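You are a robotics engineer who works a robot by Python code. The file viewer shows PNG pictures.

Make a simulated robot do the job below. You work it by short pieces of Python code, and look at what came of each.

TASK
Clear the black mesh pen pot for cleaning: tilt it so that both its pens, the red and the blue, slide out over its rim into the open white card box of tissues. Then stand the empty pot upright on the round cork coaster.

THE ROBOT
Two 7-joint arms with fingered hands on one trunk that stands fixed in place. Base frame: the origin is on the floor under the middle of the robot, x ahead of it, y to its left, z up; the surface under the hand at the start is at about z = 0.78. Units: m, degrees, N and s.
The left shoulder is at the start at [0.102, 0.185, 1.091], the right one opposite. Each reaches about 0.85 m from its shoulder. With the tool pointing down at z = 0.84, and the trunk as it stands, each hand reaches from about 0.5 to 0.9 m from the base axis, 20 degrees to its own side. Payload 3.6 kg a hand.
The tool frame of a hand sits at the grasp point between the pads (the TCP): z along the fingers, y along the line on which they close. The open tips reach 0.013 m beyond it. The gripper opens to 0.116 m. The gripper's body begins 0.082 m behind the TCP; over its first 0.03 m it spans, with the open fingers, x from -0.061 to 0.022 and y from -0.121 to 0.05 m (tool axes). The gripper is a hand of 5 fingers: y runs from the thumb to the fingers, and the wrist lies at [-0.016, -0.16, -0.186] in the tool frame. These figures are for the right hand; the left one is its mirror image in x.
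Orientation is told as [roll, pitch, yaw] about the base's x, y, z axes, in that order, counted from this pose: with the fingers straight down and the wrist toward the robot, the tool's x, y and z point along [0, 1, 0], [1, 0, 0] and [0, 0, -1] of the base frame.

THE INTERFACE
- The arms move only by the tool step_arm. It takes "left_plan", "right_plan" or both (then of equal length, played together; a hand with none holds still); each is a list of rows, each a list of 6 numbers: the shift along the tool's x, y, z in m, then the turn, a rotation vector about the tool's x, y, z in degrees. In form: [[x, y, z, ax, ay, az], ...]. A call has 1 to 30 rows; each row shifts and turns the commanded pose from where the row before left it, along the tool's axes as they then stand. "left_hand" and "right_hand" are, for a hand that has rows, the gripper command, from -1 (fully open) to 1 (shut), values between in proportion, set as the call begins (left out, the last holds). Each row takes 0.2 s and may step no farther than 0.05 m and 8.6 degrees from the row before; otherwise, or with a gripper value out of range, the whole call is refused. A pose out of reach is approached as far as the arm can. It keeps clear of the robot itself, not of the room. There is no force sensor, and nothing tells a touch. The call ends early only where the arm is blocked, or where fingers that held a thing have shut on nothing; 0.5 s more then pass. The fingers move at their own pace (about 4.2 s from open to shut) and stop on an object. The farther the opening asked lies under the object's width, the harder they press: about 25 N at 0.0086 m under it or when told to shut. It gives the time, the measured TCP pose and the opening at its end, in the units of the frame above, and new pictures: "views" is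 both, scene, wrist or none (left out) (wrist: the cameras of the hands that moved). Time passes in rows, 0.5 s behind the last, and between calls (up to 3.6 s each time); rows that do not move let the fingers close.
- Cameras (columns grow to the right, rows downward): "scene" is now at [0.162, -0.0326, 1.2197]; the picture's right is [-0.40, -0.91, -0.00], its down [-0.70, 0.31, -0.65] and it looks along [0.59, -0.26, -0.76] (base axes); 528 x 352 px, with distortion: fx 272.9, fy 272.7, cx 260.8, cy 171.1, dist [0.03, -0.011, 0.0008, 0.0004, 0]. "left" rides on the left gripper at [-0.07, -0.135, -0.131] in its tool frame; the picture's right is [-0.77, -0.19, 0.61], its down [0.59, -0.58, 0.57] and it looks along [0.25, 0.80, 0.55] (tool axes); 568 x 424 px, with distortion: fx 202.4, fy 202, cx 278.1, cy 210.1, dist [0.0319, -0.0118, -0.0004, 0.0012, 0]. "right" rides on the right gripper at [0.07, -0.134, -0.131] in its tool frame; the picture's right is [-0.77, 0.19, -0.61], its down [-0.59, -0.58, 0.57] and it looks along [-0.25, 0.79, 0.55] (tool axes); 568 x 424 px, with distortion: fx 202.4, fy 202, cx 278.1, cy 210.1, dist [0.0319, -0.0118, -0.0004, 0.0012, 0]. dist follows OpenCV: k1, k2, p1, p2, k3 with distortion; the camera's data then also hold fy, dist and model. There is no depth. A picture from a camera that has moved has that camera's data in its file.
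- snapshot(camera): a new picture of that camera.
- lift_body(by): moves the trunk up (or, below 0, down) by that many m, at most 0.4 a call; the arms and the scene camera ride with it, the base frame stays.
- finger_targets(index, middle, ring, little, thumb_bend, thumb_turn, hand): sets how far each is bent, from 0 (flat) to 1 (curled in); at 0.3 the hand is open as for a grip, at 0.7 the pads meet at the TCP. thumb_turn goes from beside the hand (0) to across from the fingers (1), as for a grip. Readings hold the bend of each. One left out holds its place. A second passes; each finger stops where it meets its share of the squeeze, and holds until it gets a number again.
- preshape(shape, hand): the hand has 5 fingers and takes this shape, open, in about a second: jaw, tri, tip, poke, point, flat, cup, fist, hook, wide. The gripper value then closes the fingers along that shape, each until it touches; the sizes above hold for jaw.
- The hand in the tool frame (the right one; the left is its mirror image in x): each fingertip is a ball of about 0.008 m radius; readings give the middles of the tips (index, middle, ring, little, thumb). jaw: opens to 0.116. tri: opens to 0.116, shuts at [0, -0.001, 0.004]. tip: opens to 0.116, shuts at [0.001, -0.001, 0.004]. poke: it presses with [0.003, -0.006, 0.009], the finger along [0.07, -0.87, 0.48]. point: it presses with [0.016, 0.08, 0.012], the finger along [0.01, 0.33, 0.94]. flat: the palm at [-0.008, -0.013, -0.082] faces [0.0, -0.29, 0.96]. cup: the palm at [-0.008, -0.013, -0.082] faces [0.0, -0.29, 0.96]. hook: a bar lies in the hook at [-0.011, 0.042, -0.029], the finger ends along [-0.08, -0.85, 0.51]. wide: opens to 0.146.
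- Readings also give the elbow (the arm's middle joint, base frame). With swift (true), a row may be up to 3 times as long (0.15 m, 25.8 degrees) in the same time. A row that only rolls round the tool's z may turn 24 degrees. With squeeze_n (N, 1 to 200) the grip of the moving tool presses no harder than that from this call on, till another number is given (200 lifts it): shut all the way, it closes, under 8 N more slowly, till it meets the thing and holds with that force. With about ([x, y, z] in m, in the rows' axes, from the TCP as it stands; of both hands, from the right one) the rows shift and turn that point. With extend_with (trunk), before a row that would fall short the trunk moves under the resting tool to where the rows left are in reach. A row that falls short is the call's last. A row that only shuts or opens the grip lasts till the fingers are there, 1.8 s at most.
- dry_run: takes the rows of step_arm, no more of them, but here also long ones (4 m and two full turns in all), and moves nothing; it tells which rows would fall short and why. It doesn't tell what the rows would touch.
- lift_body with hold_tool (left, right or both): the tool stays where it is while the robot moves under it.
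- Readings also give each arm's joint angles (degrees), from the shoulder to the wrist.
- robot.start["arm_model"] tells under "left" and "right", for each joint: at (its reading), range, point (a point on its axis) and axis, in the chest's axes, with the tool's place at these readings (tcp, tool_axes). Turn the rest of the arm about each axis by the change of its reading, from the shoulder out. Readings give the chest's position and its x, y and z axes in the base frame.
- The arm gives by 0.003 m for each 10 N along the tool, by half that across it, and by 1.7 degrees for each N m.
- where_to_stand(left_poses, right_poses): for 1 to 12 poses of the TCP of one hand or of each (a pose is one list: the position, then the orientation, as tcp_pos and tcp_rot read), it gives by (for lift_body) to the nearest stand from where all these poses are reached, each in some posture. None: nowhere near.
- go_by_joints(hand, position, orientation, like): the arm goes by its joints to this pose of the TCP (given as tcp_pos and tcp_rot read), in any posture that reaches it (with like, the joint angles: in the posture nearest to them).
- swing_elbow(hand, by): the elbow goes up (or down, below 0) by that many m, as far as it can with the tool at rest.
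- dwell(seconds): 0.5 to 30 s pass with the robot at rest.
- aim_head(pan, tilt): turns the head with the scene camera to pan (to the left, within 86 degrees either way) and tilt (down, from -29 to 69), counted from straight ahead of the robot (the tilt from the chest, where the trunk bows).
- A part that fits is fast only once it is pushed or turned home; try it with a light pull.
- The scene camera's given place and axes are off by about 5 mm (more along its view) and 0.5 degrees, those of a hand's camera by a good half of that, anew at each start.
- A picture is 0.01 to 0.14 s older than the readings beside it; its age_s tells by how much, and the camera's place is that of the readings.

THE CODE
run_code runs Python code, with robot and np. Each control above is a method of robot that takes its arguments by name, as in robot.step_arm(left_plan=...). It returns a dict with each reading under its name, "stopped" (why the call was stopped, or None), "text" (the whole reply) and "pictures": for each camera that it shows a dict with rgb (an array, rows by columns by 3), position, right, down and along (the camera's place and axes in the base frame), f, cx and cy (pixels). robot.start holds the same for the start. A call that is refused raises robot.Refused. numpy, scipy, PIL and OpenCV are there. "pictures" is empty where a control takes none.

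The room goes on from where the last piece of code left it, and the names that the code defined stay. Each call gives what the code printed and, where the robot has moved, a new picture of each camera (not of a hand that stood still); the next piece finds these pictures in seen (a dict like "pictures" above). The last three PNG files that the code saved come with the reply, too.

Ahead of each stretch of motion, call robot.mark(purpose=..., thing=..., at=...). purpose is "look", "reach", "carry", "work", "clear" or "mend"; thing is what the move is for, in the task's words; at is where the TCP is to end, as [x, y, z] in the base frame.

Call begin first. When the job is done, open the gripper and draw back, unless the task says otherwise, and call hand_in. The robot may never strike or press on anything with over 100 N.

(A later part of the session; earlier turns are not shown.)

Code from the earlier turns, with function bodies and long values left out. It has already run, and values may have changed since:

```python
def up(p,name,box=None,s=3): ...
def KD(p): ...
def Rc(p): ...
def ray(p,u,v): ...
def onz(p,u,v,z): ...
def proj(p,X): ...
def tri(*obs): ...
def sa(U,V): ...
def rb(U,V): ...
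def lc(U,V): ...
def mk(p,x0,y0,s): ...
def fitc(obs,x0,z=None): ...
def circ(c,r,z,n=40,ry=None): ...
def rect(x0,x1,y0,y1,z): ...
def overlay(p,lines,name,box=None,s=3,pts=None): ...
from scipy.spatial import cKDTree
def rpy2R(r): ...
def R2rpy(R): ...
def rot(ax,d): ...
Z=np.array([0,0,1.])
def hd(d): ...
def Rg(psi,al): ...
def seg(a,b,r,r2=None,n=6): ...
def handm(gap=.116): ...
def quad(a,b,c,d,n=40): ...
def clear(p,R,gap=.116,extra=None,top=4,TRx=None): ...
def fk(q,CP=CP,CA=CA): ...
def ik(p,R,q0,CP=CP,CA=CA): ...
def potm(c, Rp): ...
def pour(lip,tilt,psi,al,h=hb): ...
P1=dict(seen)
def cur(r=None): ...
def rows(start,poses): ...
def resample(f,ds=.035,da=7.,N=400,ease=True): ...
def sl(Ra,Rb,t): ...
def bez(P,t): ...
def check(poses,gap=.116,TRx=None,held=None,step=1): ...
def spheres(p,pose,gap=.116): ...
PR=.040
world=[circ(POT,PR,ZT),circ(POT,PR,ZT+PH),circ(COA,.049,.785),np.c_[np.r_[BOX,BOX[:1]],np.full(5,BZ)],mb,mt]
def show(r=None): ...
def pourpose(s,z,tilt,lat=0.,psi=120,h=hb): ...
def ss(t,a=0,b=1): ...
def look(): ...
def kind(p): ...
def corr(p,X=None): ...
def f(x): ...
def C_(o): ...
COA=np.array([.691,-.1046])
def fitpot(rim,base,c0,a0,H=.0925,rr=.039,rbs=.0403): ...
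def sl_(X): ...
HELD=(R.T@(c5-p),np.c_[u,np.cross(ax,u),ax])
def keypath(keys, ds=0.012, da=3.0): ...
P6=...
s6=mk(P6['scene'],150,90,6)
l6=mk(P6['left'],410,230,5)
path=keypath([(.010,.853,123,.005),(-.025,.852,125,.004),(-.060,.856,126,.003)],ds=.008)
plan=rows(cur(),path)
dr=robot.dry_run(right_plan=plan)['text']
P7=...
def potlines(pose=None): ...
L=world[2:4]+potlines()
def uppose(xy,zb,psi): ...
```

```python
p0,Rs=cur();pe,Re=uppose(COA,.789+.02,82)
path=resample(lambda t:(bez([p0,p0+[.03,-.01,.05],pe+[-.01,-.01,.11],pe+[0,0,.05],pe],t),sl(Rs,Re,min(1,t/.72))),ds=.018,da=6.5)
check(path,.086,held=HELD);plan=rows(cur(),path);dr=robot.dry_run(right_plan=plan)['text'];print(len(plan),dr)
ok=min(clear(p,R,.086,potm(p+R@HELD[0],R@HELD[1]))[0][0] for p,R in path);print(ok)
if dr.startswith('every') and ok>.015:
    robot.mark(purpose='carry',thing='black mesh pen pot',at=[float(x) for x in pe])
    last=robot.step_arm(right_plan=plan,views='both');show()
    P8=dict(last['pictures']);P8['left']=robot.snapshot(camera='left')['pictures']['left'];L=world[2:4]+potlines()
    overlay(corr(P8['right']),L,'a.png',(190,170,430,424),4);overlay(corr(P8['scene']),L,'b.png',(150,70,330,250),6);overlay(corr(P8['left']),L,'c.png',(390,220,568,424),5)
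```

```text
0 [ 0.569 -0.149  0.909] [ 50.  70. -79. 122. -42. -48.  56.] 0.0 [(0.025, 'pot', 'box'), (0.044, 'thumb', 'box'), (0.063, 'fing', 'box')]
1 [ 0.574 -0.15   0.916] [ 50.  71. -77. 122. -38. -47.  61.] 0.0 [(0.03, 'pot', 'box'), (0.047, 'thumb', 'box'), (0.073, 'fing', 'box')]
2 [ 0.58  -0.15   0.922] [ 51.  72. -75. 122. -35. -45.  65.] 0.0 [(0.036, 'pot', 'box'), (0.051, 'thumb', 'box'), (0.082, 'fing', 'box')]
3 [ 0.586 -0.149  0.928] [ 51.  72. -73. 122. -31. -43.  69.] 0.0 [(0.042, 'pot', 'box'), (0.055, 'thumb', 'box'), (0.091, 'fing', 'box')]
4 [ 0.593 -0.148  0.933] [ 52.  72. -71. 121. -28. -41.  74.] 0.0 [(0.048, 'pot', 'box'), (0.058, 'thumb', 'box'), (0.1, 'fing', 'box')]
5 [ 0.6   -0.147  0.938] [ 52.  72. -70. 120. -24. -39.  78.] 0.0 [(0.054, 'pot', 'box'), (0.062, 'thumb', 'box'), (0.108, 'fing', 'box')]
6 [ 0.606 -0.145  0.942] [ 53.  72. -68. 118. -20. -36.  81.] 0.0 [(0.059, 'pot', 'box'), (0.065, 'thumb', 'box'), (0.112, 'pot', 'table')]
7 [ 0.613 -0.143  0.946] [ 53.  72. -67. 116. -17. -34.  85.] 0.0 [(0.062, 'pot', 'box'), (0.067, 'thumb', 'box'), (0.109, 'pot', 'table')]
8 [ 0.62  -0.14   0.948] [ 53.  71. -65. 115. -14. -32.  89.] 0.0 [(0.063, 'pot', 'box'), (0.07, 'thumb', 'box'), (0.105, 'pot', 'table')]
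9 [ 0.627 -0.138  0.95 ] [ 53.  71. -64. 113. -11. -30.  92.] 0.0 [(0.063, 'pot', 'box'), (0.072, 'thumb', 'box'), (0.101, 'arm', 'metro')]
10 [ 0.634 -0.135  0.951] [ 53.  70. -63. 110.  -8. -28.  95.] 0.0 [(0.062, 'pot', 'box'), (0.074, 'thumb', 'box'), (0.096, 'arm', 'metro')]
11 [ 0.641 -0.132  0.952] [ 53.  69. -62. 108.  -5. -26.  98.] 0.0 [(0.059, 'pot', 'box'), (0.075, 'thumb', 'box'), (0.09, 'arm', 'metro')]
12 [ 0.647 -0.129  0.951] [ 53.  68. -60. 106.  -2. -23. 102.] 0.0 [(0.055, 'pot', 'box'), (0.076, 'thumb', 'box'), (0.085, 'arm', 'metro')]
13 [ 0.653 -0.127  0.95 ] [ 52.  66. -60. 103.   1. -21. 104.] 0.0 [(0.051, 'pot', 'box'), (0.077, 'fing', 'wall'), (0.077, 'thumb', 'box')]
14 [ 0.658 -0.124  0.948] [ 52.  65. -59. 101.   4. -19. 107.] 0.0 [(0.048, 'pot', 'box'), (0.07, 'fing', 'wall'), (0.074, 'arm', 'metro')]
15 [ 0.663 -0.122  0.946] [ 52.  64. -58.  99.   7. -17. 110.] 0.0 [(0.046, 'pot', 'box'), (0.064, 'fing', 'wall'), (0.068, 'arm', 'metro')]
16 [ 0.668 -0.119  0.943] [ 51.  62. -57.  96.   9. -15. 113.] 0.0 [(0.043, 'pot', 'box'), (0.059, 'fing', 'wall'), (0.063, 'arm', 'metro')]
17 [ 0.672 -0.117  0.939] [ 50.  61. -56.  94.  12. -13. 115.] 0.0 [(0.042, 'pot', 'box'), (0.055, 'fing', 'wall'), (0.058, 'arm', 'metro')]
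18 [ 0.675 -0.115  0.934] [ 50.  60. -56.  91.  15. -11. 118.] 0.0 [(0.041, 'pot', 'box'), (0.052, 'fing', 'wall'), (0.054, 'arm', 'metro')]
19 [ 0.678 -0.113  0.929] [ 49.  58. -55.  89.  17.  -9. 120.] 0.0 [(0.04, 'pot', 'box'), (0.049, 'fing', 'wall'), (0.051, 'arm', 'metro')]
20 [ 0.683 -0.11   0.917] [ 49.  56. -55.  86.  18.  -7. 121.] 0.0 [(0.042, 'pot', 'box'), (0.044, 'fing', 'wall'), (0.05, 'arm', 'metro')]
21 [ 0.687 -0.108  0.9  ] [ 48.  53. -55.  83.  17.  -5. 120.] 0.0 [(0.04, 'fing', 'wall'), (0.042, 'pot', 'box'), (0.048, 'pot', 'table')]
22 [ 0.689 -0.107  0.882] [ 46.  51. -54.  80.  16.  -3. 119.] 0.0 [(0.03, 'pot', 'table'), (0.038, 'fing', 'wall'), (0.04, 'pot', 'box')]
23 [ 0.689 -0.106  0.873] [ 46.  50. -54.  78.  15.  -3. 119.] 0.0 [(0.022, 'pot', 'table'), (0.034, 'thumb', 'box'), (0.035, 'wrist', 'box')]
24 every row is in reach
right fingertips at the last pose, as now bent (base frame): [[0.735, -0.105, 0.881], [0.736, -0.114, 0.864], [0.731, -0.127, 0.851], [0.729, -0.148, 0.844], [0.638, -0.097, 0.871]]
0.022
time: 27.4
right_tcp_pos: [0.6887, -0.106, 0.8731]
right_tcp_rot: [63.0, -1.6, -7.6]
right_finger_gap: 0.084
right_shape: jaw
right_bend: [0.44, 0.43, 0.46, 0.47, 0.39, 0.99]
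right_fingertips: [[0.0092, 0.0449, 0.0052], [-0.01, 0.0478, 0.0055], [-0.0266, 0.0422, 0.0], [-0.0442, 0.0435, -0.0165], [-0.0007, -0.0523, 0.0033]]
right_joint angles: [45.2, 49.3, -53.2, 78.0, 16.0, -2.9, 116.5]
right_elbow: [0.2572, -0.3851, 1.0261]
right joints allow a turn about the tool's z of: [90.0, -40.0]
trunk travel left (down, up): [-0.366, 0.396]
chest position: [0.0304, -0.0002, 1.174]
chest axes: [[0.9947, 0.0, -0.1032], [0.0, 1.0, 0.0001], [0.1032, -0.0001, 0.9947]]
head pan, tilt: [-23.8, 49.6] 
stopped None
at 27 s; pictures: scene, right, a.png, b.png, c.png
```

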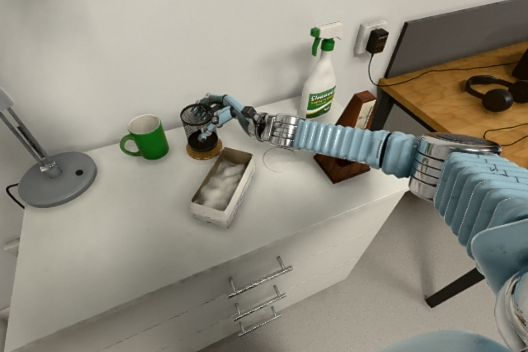

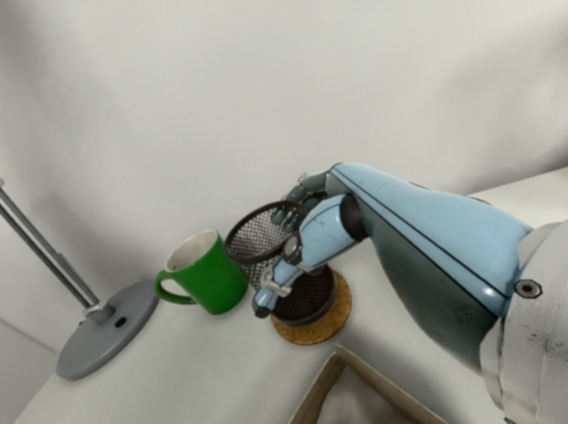

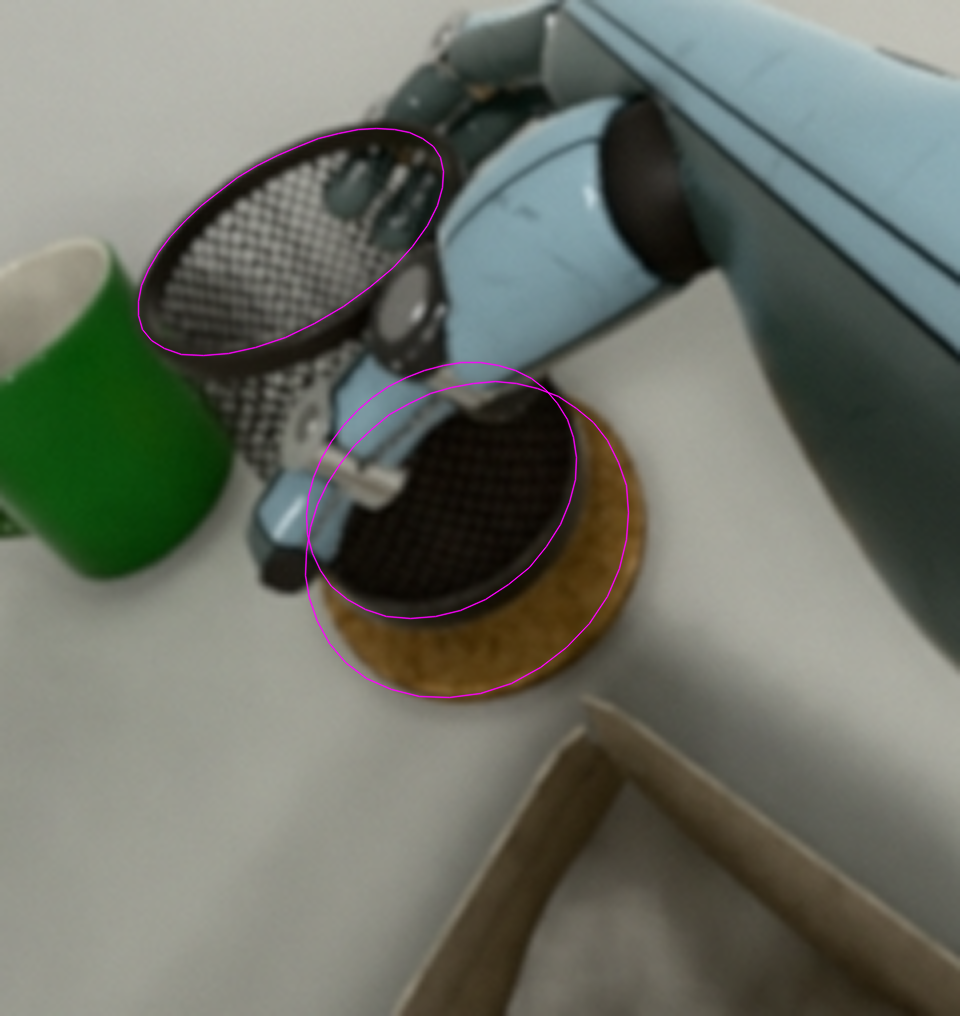

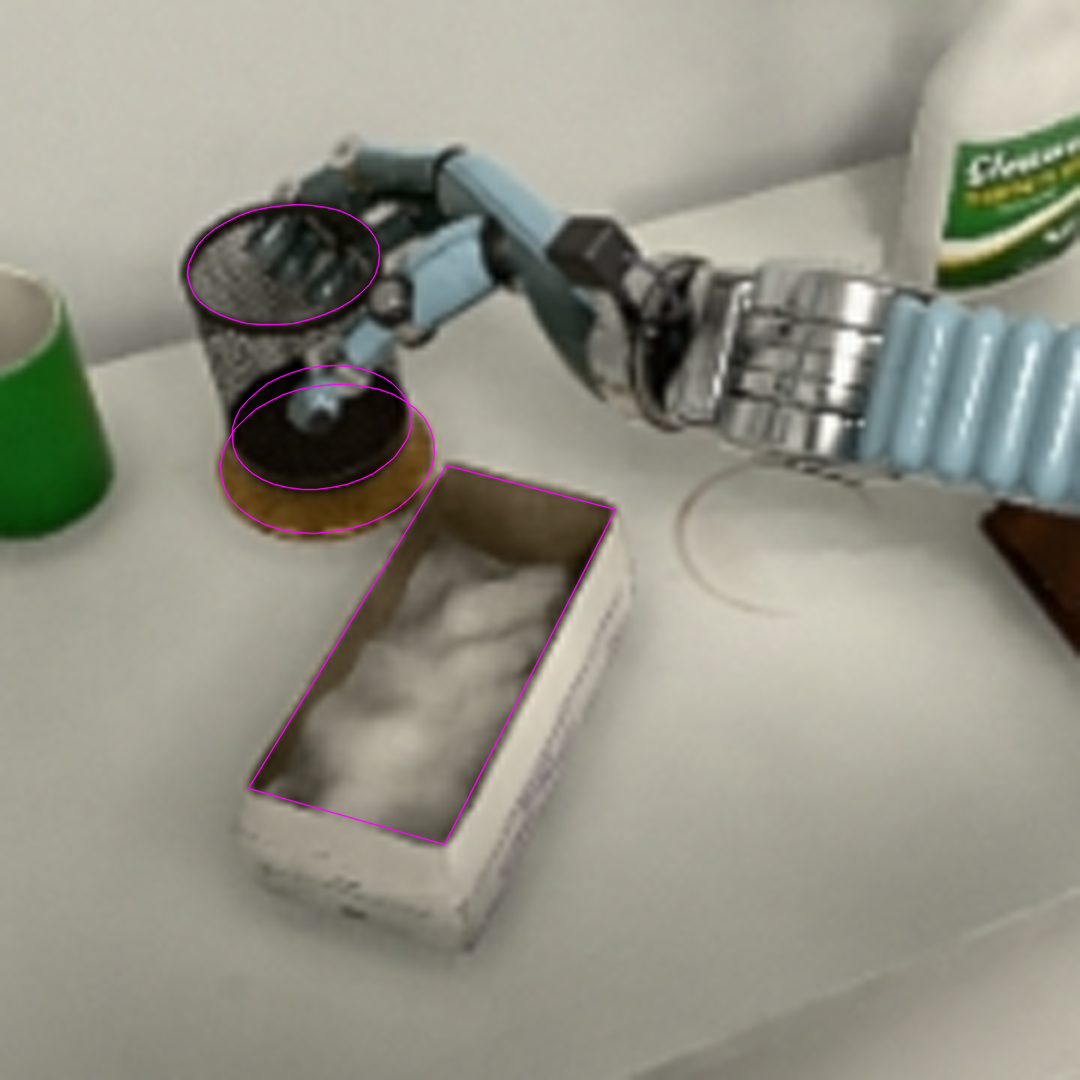

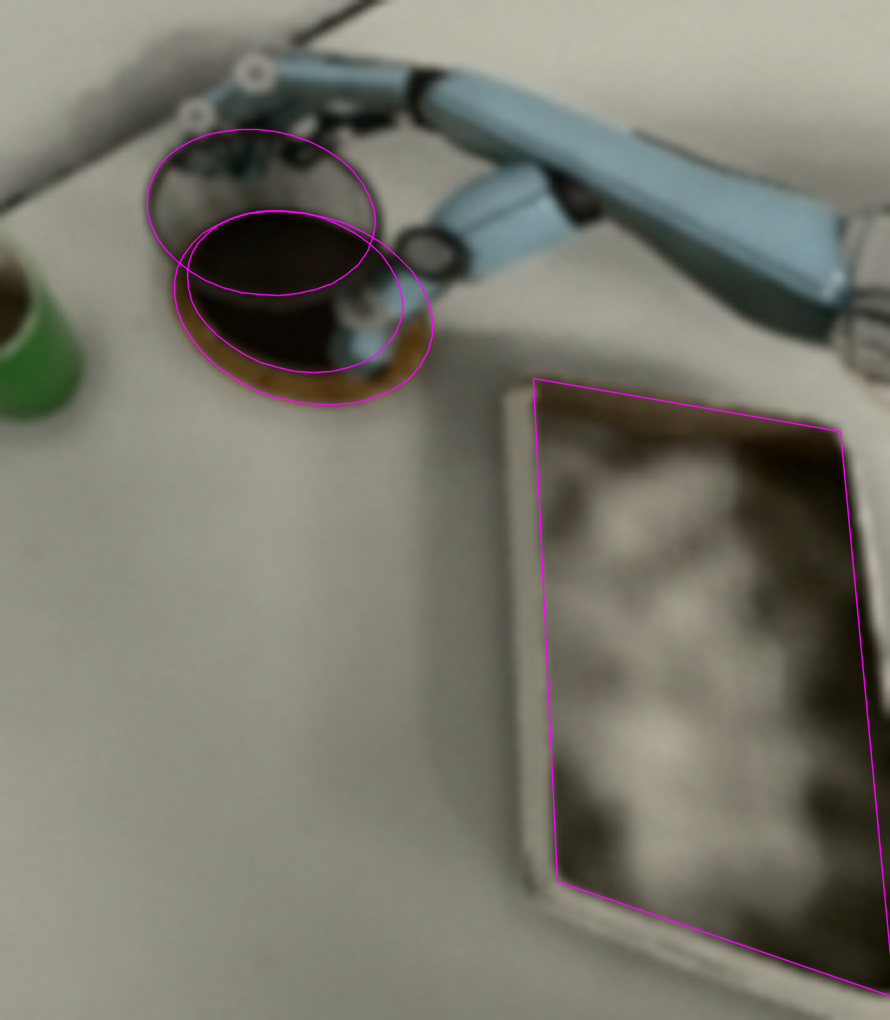

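```python
p0,Rs=cur();pe=np.array([p0[0],p0[1]-.001,.8525])
path=[(p0+(pe-p0)*t,Rs) for t in (.3,.6,.82,.94,1)]
robot.mark(purpose='carry',thing='black mesh pen pot',at=[float(x) for x in pe])
last=robot.step_arm(right_plan=rows(cur(),path),views='both');show()
P9=dict(last['pictures'])
up(P8['right'],'a.png',(210,185,370,360),6);up(P9['right'],'b.png',(210,185,370,360),6);overlay(corr(P9['scene']),world[2:4]+potlines(),'c.png',(165,85,275,185),9)
```

```text
time: 28.7
right_tcp_pos: [0.6892, -0.1098, 0.8532]
right_tcp_rot: [63.0, -1.6, -7.6]
right_finger_gap: 0.084
right_shape: jaw
right_bend: [0.44, 0.43, 0.46, 0.47, 0.39, 0.99]
right_fingertips: [[0.0092, 0.0449, 0.0052], [-0.01, 0.0478, 0.0055], [-0.0257, 0.0429, -0.0014], [-0.0442, 0.0435, -0.0165], [0.0006, -0.053, 0.0043]]
right_joint angles: [44.2, 47.3, -53.0, 74.3, 15.4, -0.2, 115.4]
right_elbow: [0.2583, -0.3766, 1.0151]
right joints allow a turn about the tool's z of: [90.0, -30.0]
trunk travel left (down, up): [-0.366, 0.396]
chest position: [0.0304, -0.0002, 1.174]
chest axes: [[0.9947, 0.0, -0.1032], [0.0, 1.0, 0.0001], [0.1032, -0.0001, 0.9947]]
head pan, tilt: [-23.8, 49.6] 
stopped None
at 29 s; pictures: scene, right, a.png, b.png, c.png
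```

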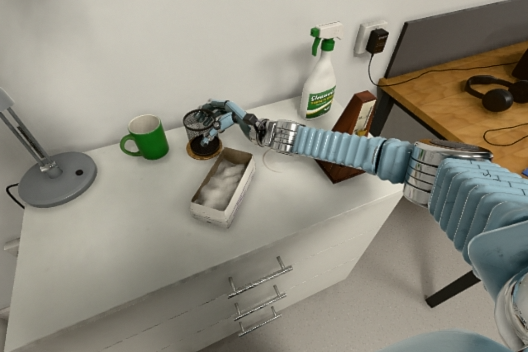

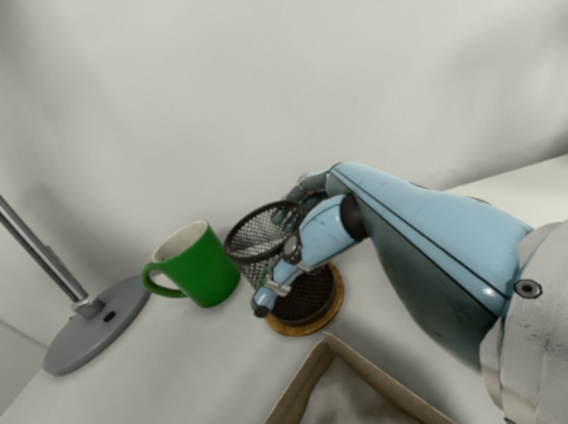

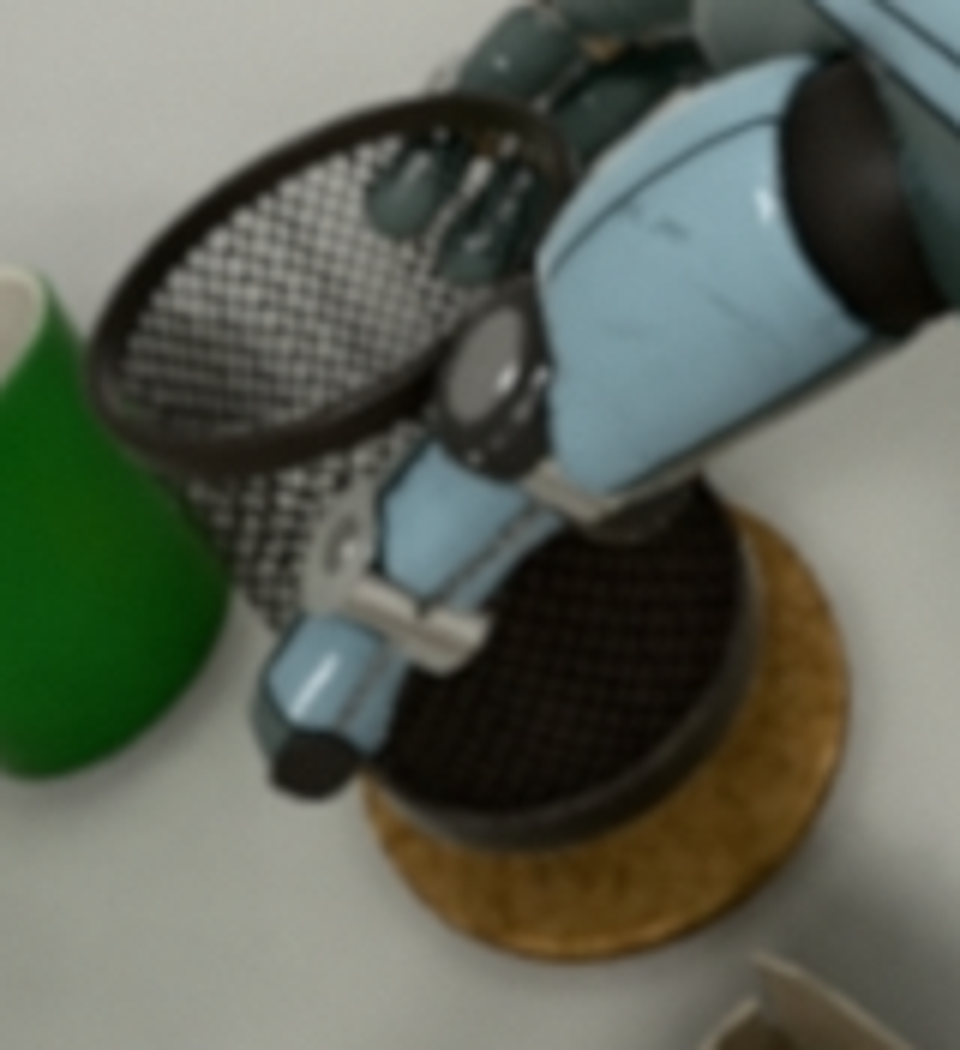

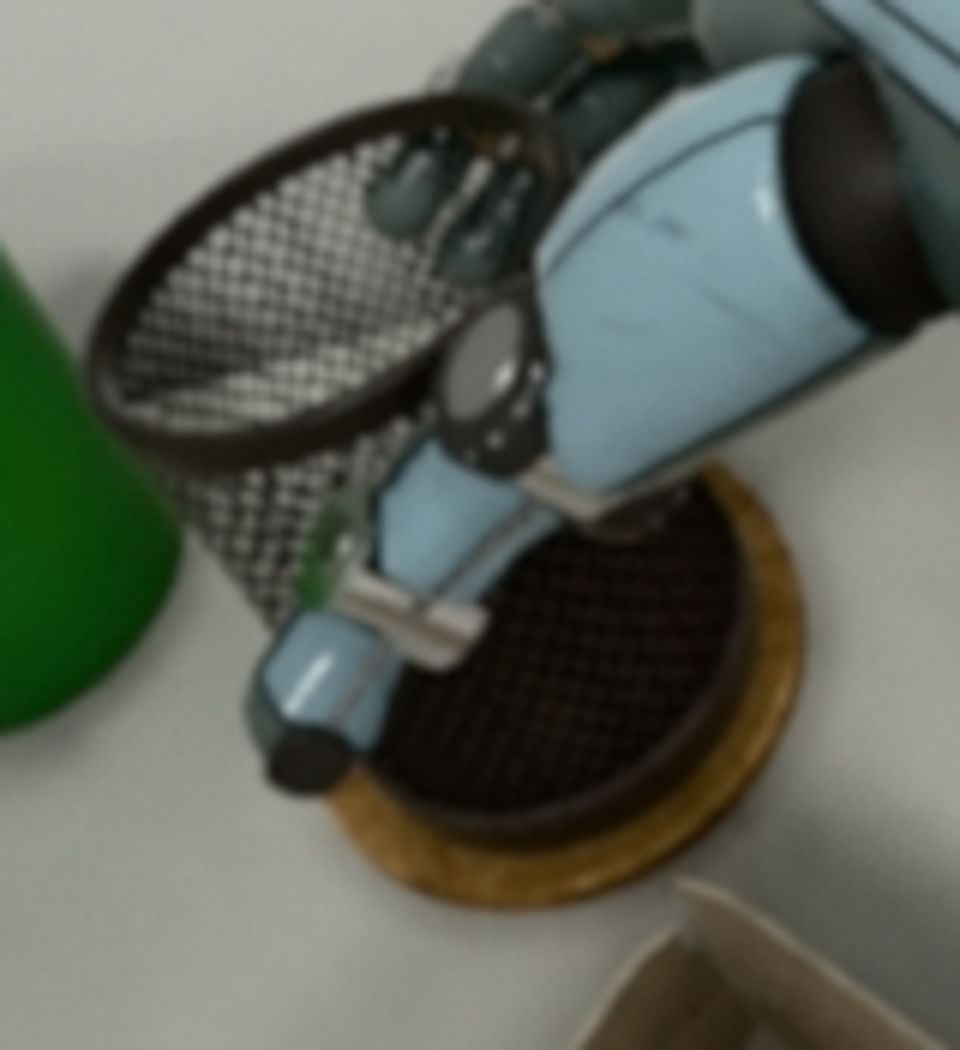

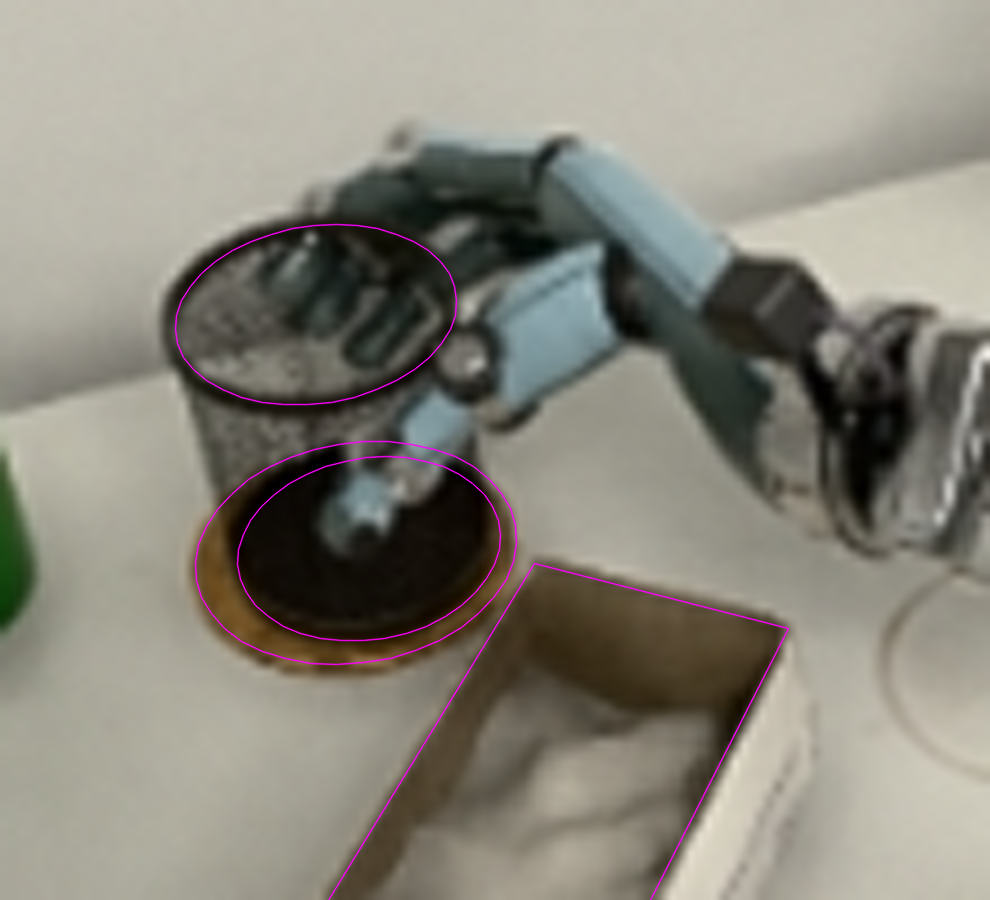

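```python
p0,Rs=cur();pe=np.array([.615,-.165,1.04]);Re=rot(Z,-20)@Rs
path=resample(lambda t:(bez([p0,p0+[0,-.012,.09],p0+[-.005,-.025,.14],pe],t),sl(Rs,Re,ss(t,.35,1))),ds=.025)
TP={'pot':cKDTree(np.vstack([circ(COA,PR,z,60) for z in np.linspace(.789,.885,20)]))}
check(path,.11,TP);dr=robot.dry_run(right_plan=rows(cur(),path))['text'];print(dr)
ok=min(clear(p,R,.11,TRx=TP)[0][0] for p,R in path)
if dr.startswith('every') and ok>.008:
    robot.mark(purpose='clear',thing='black mesh pen pot',at=[float(x) for x in pe])
    plan=rows(cur(),path)
    last=robot.step_arm(right_plan=[[0]*6],right_hand=-1);print(last['right_finger_gap'])
    if last['right_finger_gap']>.105:
        last=robot.step_arm(right_plan=plan,views='both');show()
        PA=dict(last['pictures']);PA['left']=robot.snapshot(camera='left')['pictures']['left']
        L=world[2:]+[circ(COA,.039,.8825)]
        overlay(corr(PA['scene']),L,'a.png',(100,10,430,250),4);overlay(corr(PA['left']),L,'b.png',(350,200,568,424),5)
        D=np.abs(PA['scene']['rgb'].astype(int)-P1['scene']['rgb'].astype(int));up({'rgb':np.clip(D*4,0,255).astype(np.uint8)},'c.png',None,2)
```

```text
0 [ 0.689 -0.111  0.865] [ 45.  49. -53.  77.  16.  -2. 116.] 0.0 [(0.013, 'fing', 'pot'), (0.016, 'thumb', 'pot'), (0.024, 'thumb', 'box')]
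1 [ 0.689 -0.115  0.889] [ 47.  53. -54.  81.  18.  -4. 117.] 0.0 [(0.014, 'fing', 'pot'), (0.016, 'thumb', 'pot'), (0.031, 'fing', 'wall')]
2 [ 0.687 -0.119  0.914] [ 49.  56. -55.  84.  20.  -5. 119.] 0.0 [(0.019, 'fing', 'pot'), (0.027, 'thumb', 'pot'), (0.033, 'fing', 'wall')]
3 [ 0.684 -0.124  0.937] [ 50.  60. -56.  88.  22.  -7. 120.] 0.0 [(0.031, 'fing', 'pot'), (0.036, 'fing', 'wall'), (0.044, 'arm', 'metro')]
4 [ 0.679 -0.13   0.96 ] [ 49.  62. -53.  93.  22. -12. 121.] 0.0 [(0.043, 'fing', 'wall'), (0.051, 'fing', 'pot'), (0.053, 'arm', 'metro')]
5 [ 0.67  -0.137  0.982] [ 46.  63. -47. 101.  18. -22. 125.] 0.0 [(0.055, 'fing', 'wall'), (0.071, 'arm', 'metro'), (0.071, 'fing', 'pot')]
6 [ 0.657 -0.144  1.002] [ 43.  64. -42. 109.  14. -33. 129.] 0.0 [(0.071, 'fing', 'wall'), (0.091, 'fing', 'pot'), (0.093, 'arm', 'metro')]
7 [ 0.642 -0.153  1.019] [ 41.  65. -39. 115.  12. -42. 132.] 0.0 [(0.088, 'fing', 'wall'), (0.111, 'fing', 'pot'), (0.114, 'arm', 'metro')]
8 [ 0.624 -0.161  1.033] [ 39.  68. -36. 121.  12. -47. 135.] 0.0 [(0.107, 'fing', 'wall'), (0.129, 'fing', 'pot'), (0.13, 'arm', 'metro')]
9 [ 0.615 -0.165  1.04 ] [ 38.  69. -35. 123.  13. -48. 135.] 0.0 [(0.116, 'fing', 'wall'), (0.138, 'arm', 'metro'), (0.138, 'fing', 'pot')]
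every row is in reach
right fingertips at the last pose, as now bent (base frame): [[0.66, -0.178, 1.048], [0.658, -0.186, 1.031], [0.648, -0.196, 1.018], [0.639, -0.216, 1.01], [0.57, -0.137, 1.038]]
0.1161
time: 32.9
right_tcp_pos: [0.6146, -0.1661, 1.0414]
right_tcp_rot: [62.9, -1.4, -27.6]
right_finger_gap: 0.1161
right_shape: jaw
right_bend: [0.3, 0.3, 0.3, 0.3, 0.3, 0.98]
right_fingertips: [[0.0088, 0.0656, 0.0041], [-0.0099, 0.067, 0.0052], [-0.0277, 0.0665, 0.0001], [-0.0439, 0.0663, -0.02], [0.0002, -0.0677, 0.0048]]
right_joint angles: [38.6, 70.5, -36.6, 123.0, 12.4, -47.4, 136.6]
right_elbow: [0.2006, -0.462, 1.0982]
right joints allow a turn about the tool's z of: [140.0, -120.0]
trunk travel left (down, up): [-0.366, 0.396]
chest position: [0.0303, -0.0002, 1.1741]
chest axes: [[0.9947, 0.0, -0.103], [0.0, 1.0, 0.0002], [0.103, -0.0002, 0.9947]]
head pan, tilt: [-23.8, 49.6] 
stopped None
at 33 s; pictures: scene, right, a.png, b.png, c.png
```

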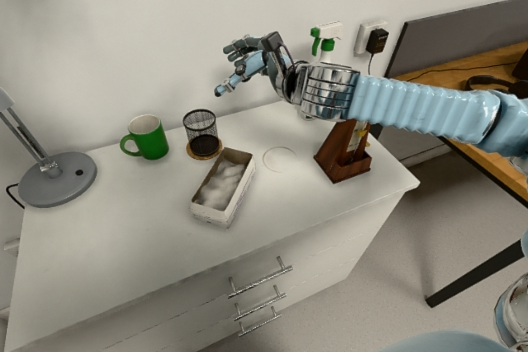

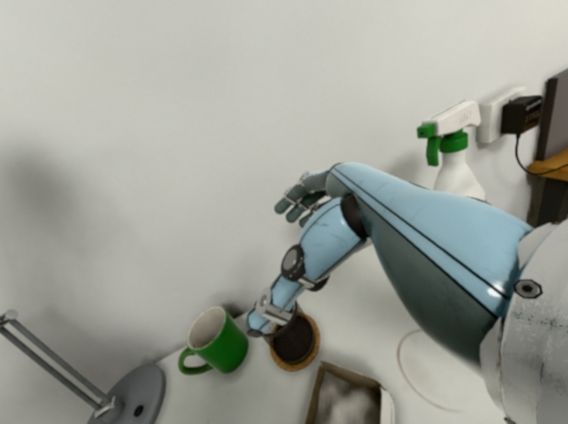

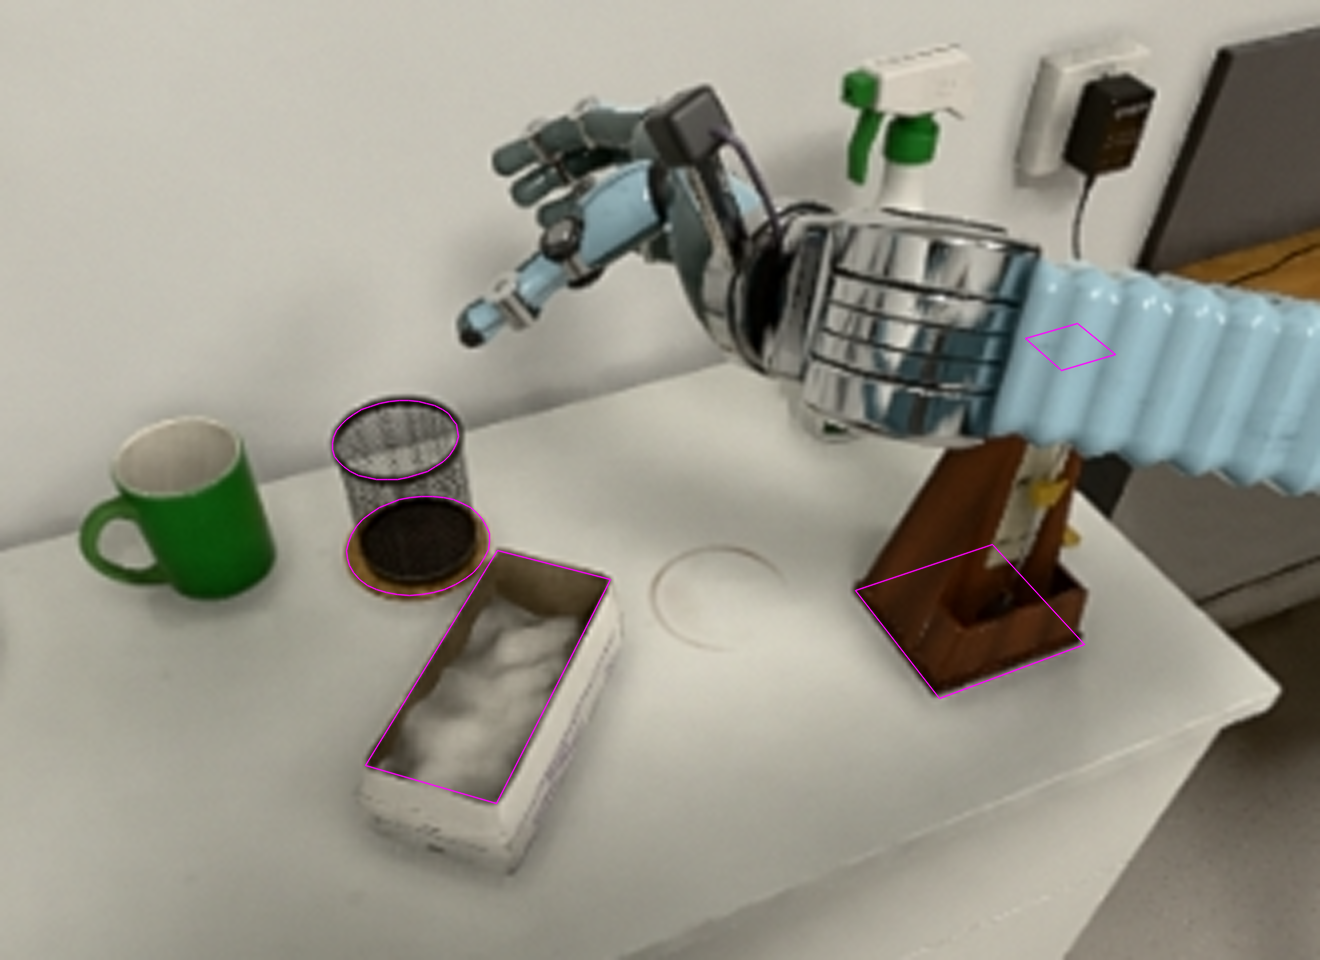

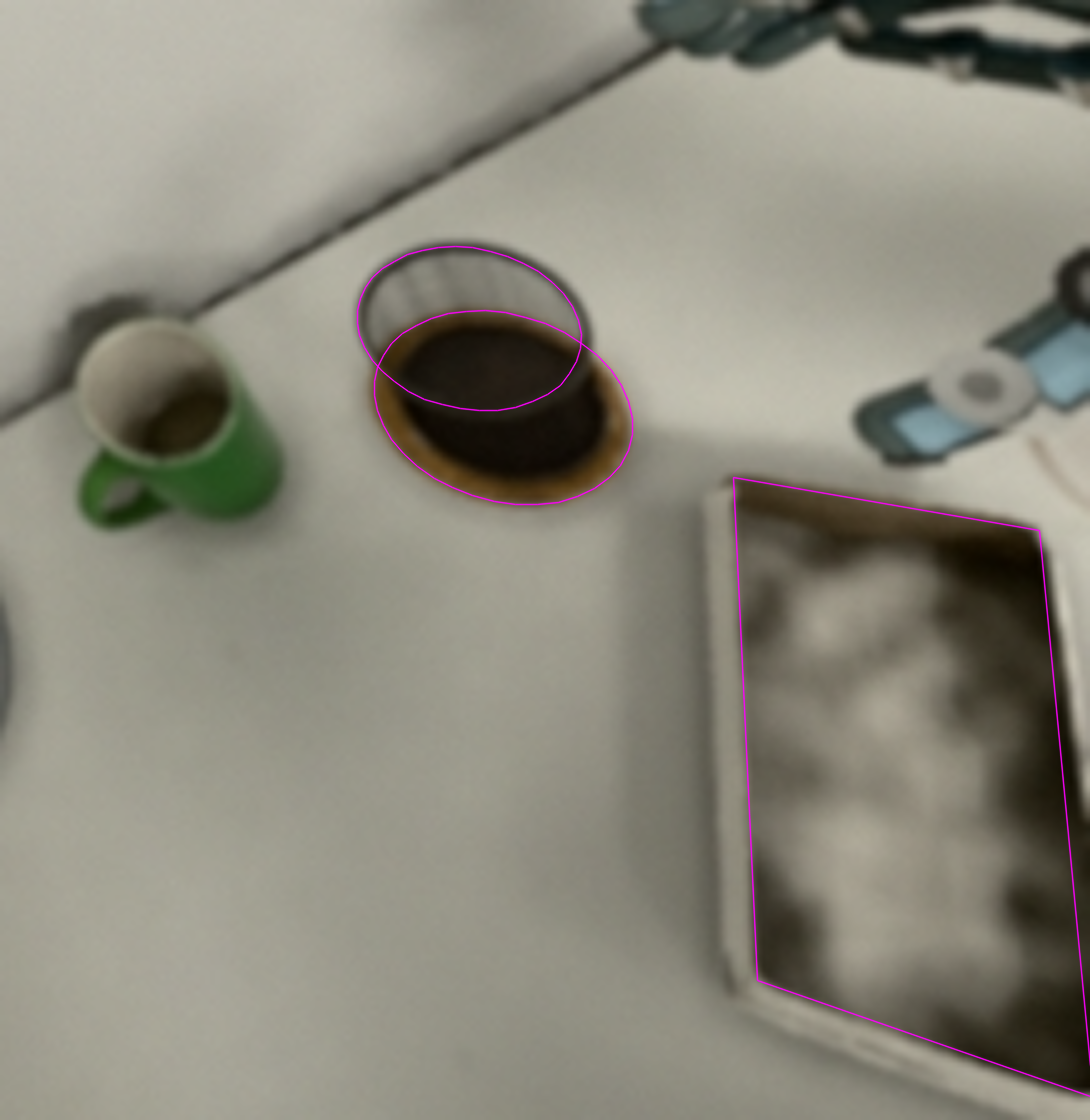

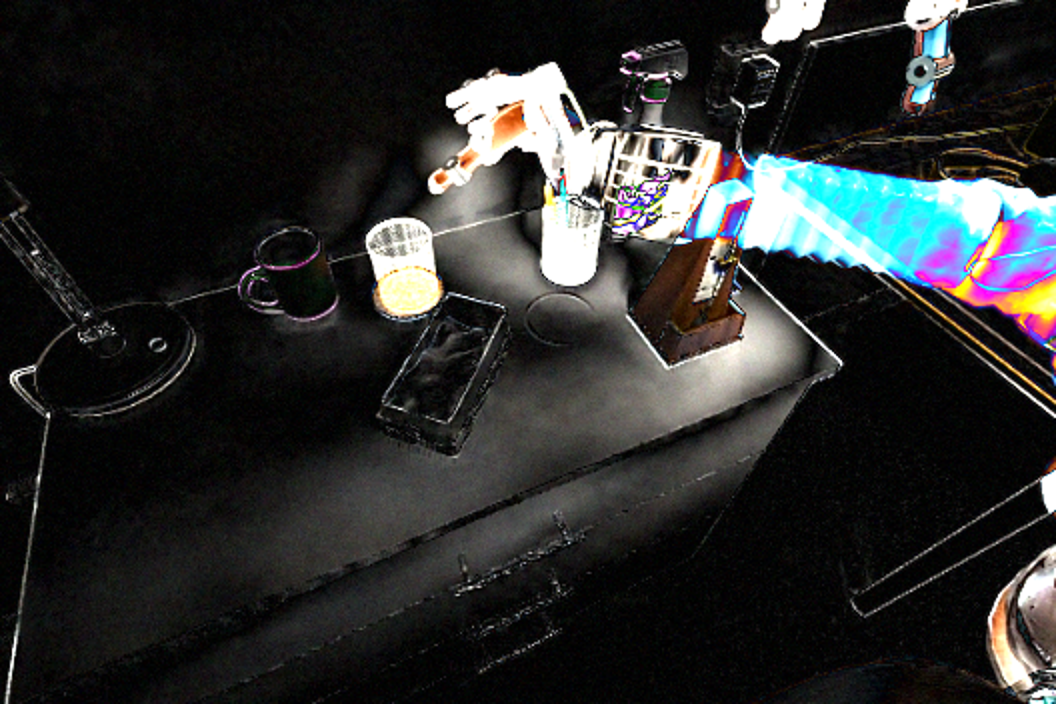

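Request:
hand_in()

```text
Handed in.
```

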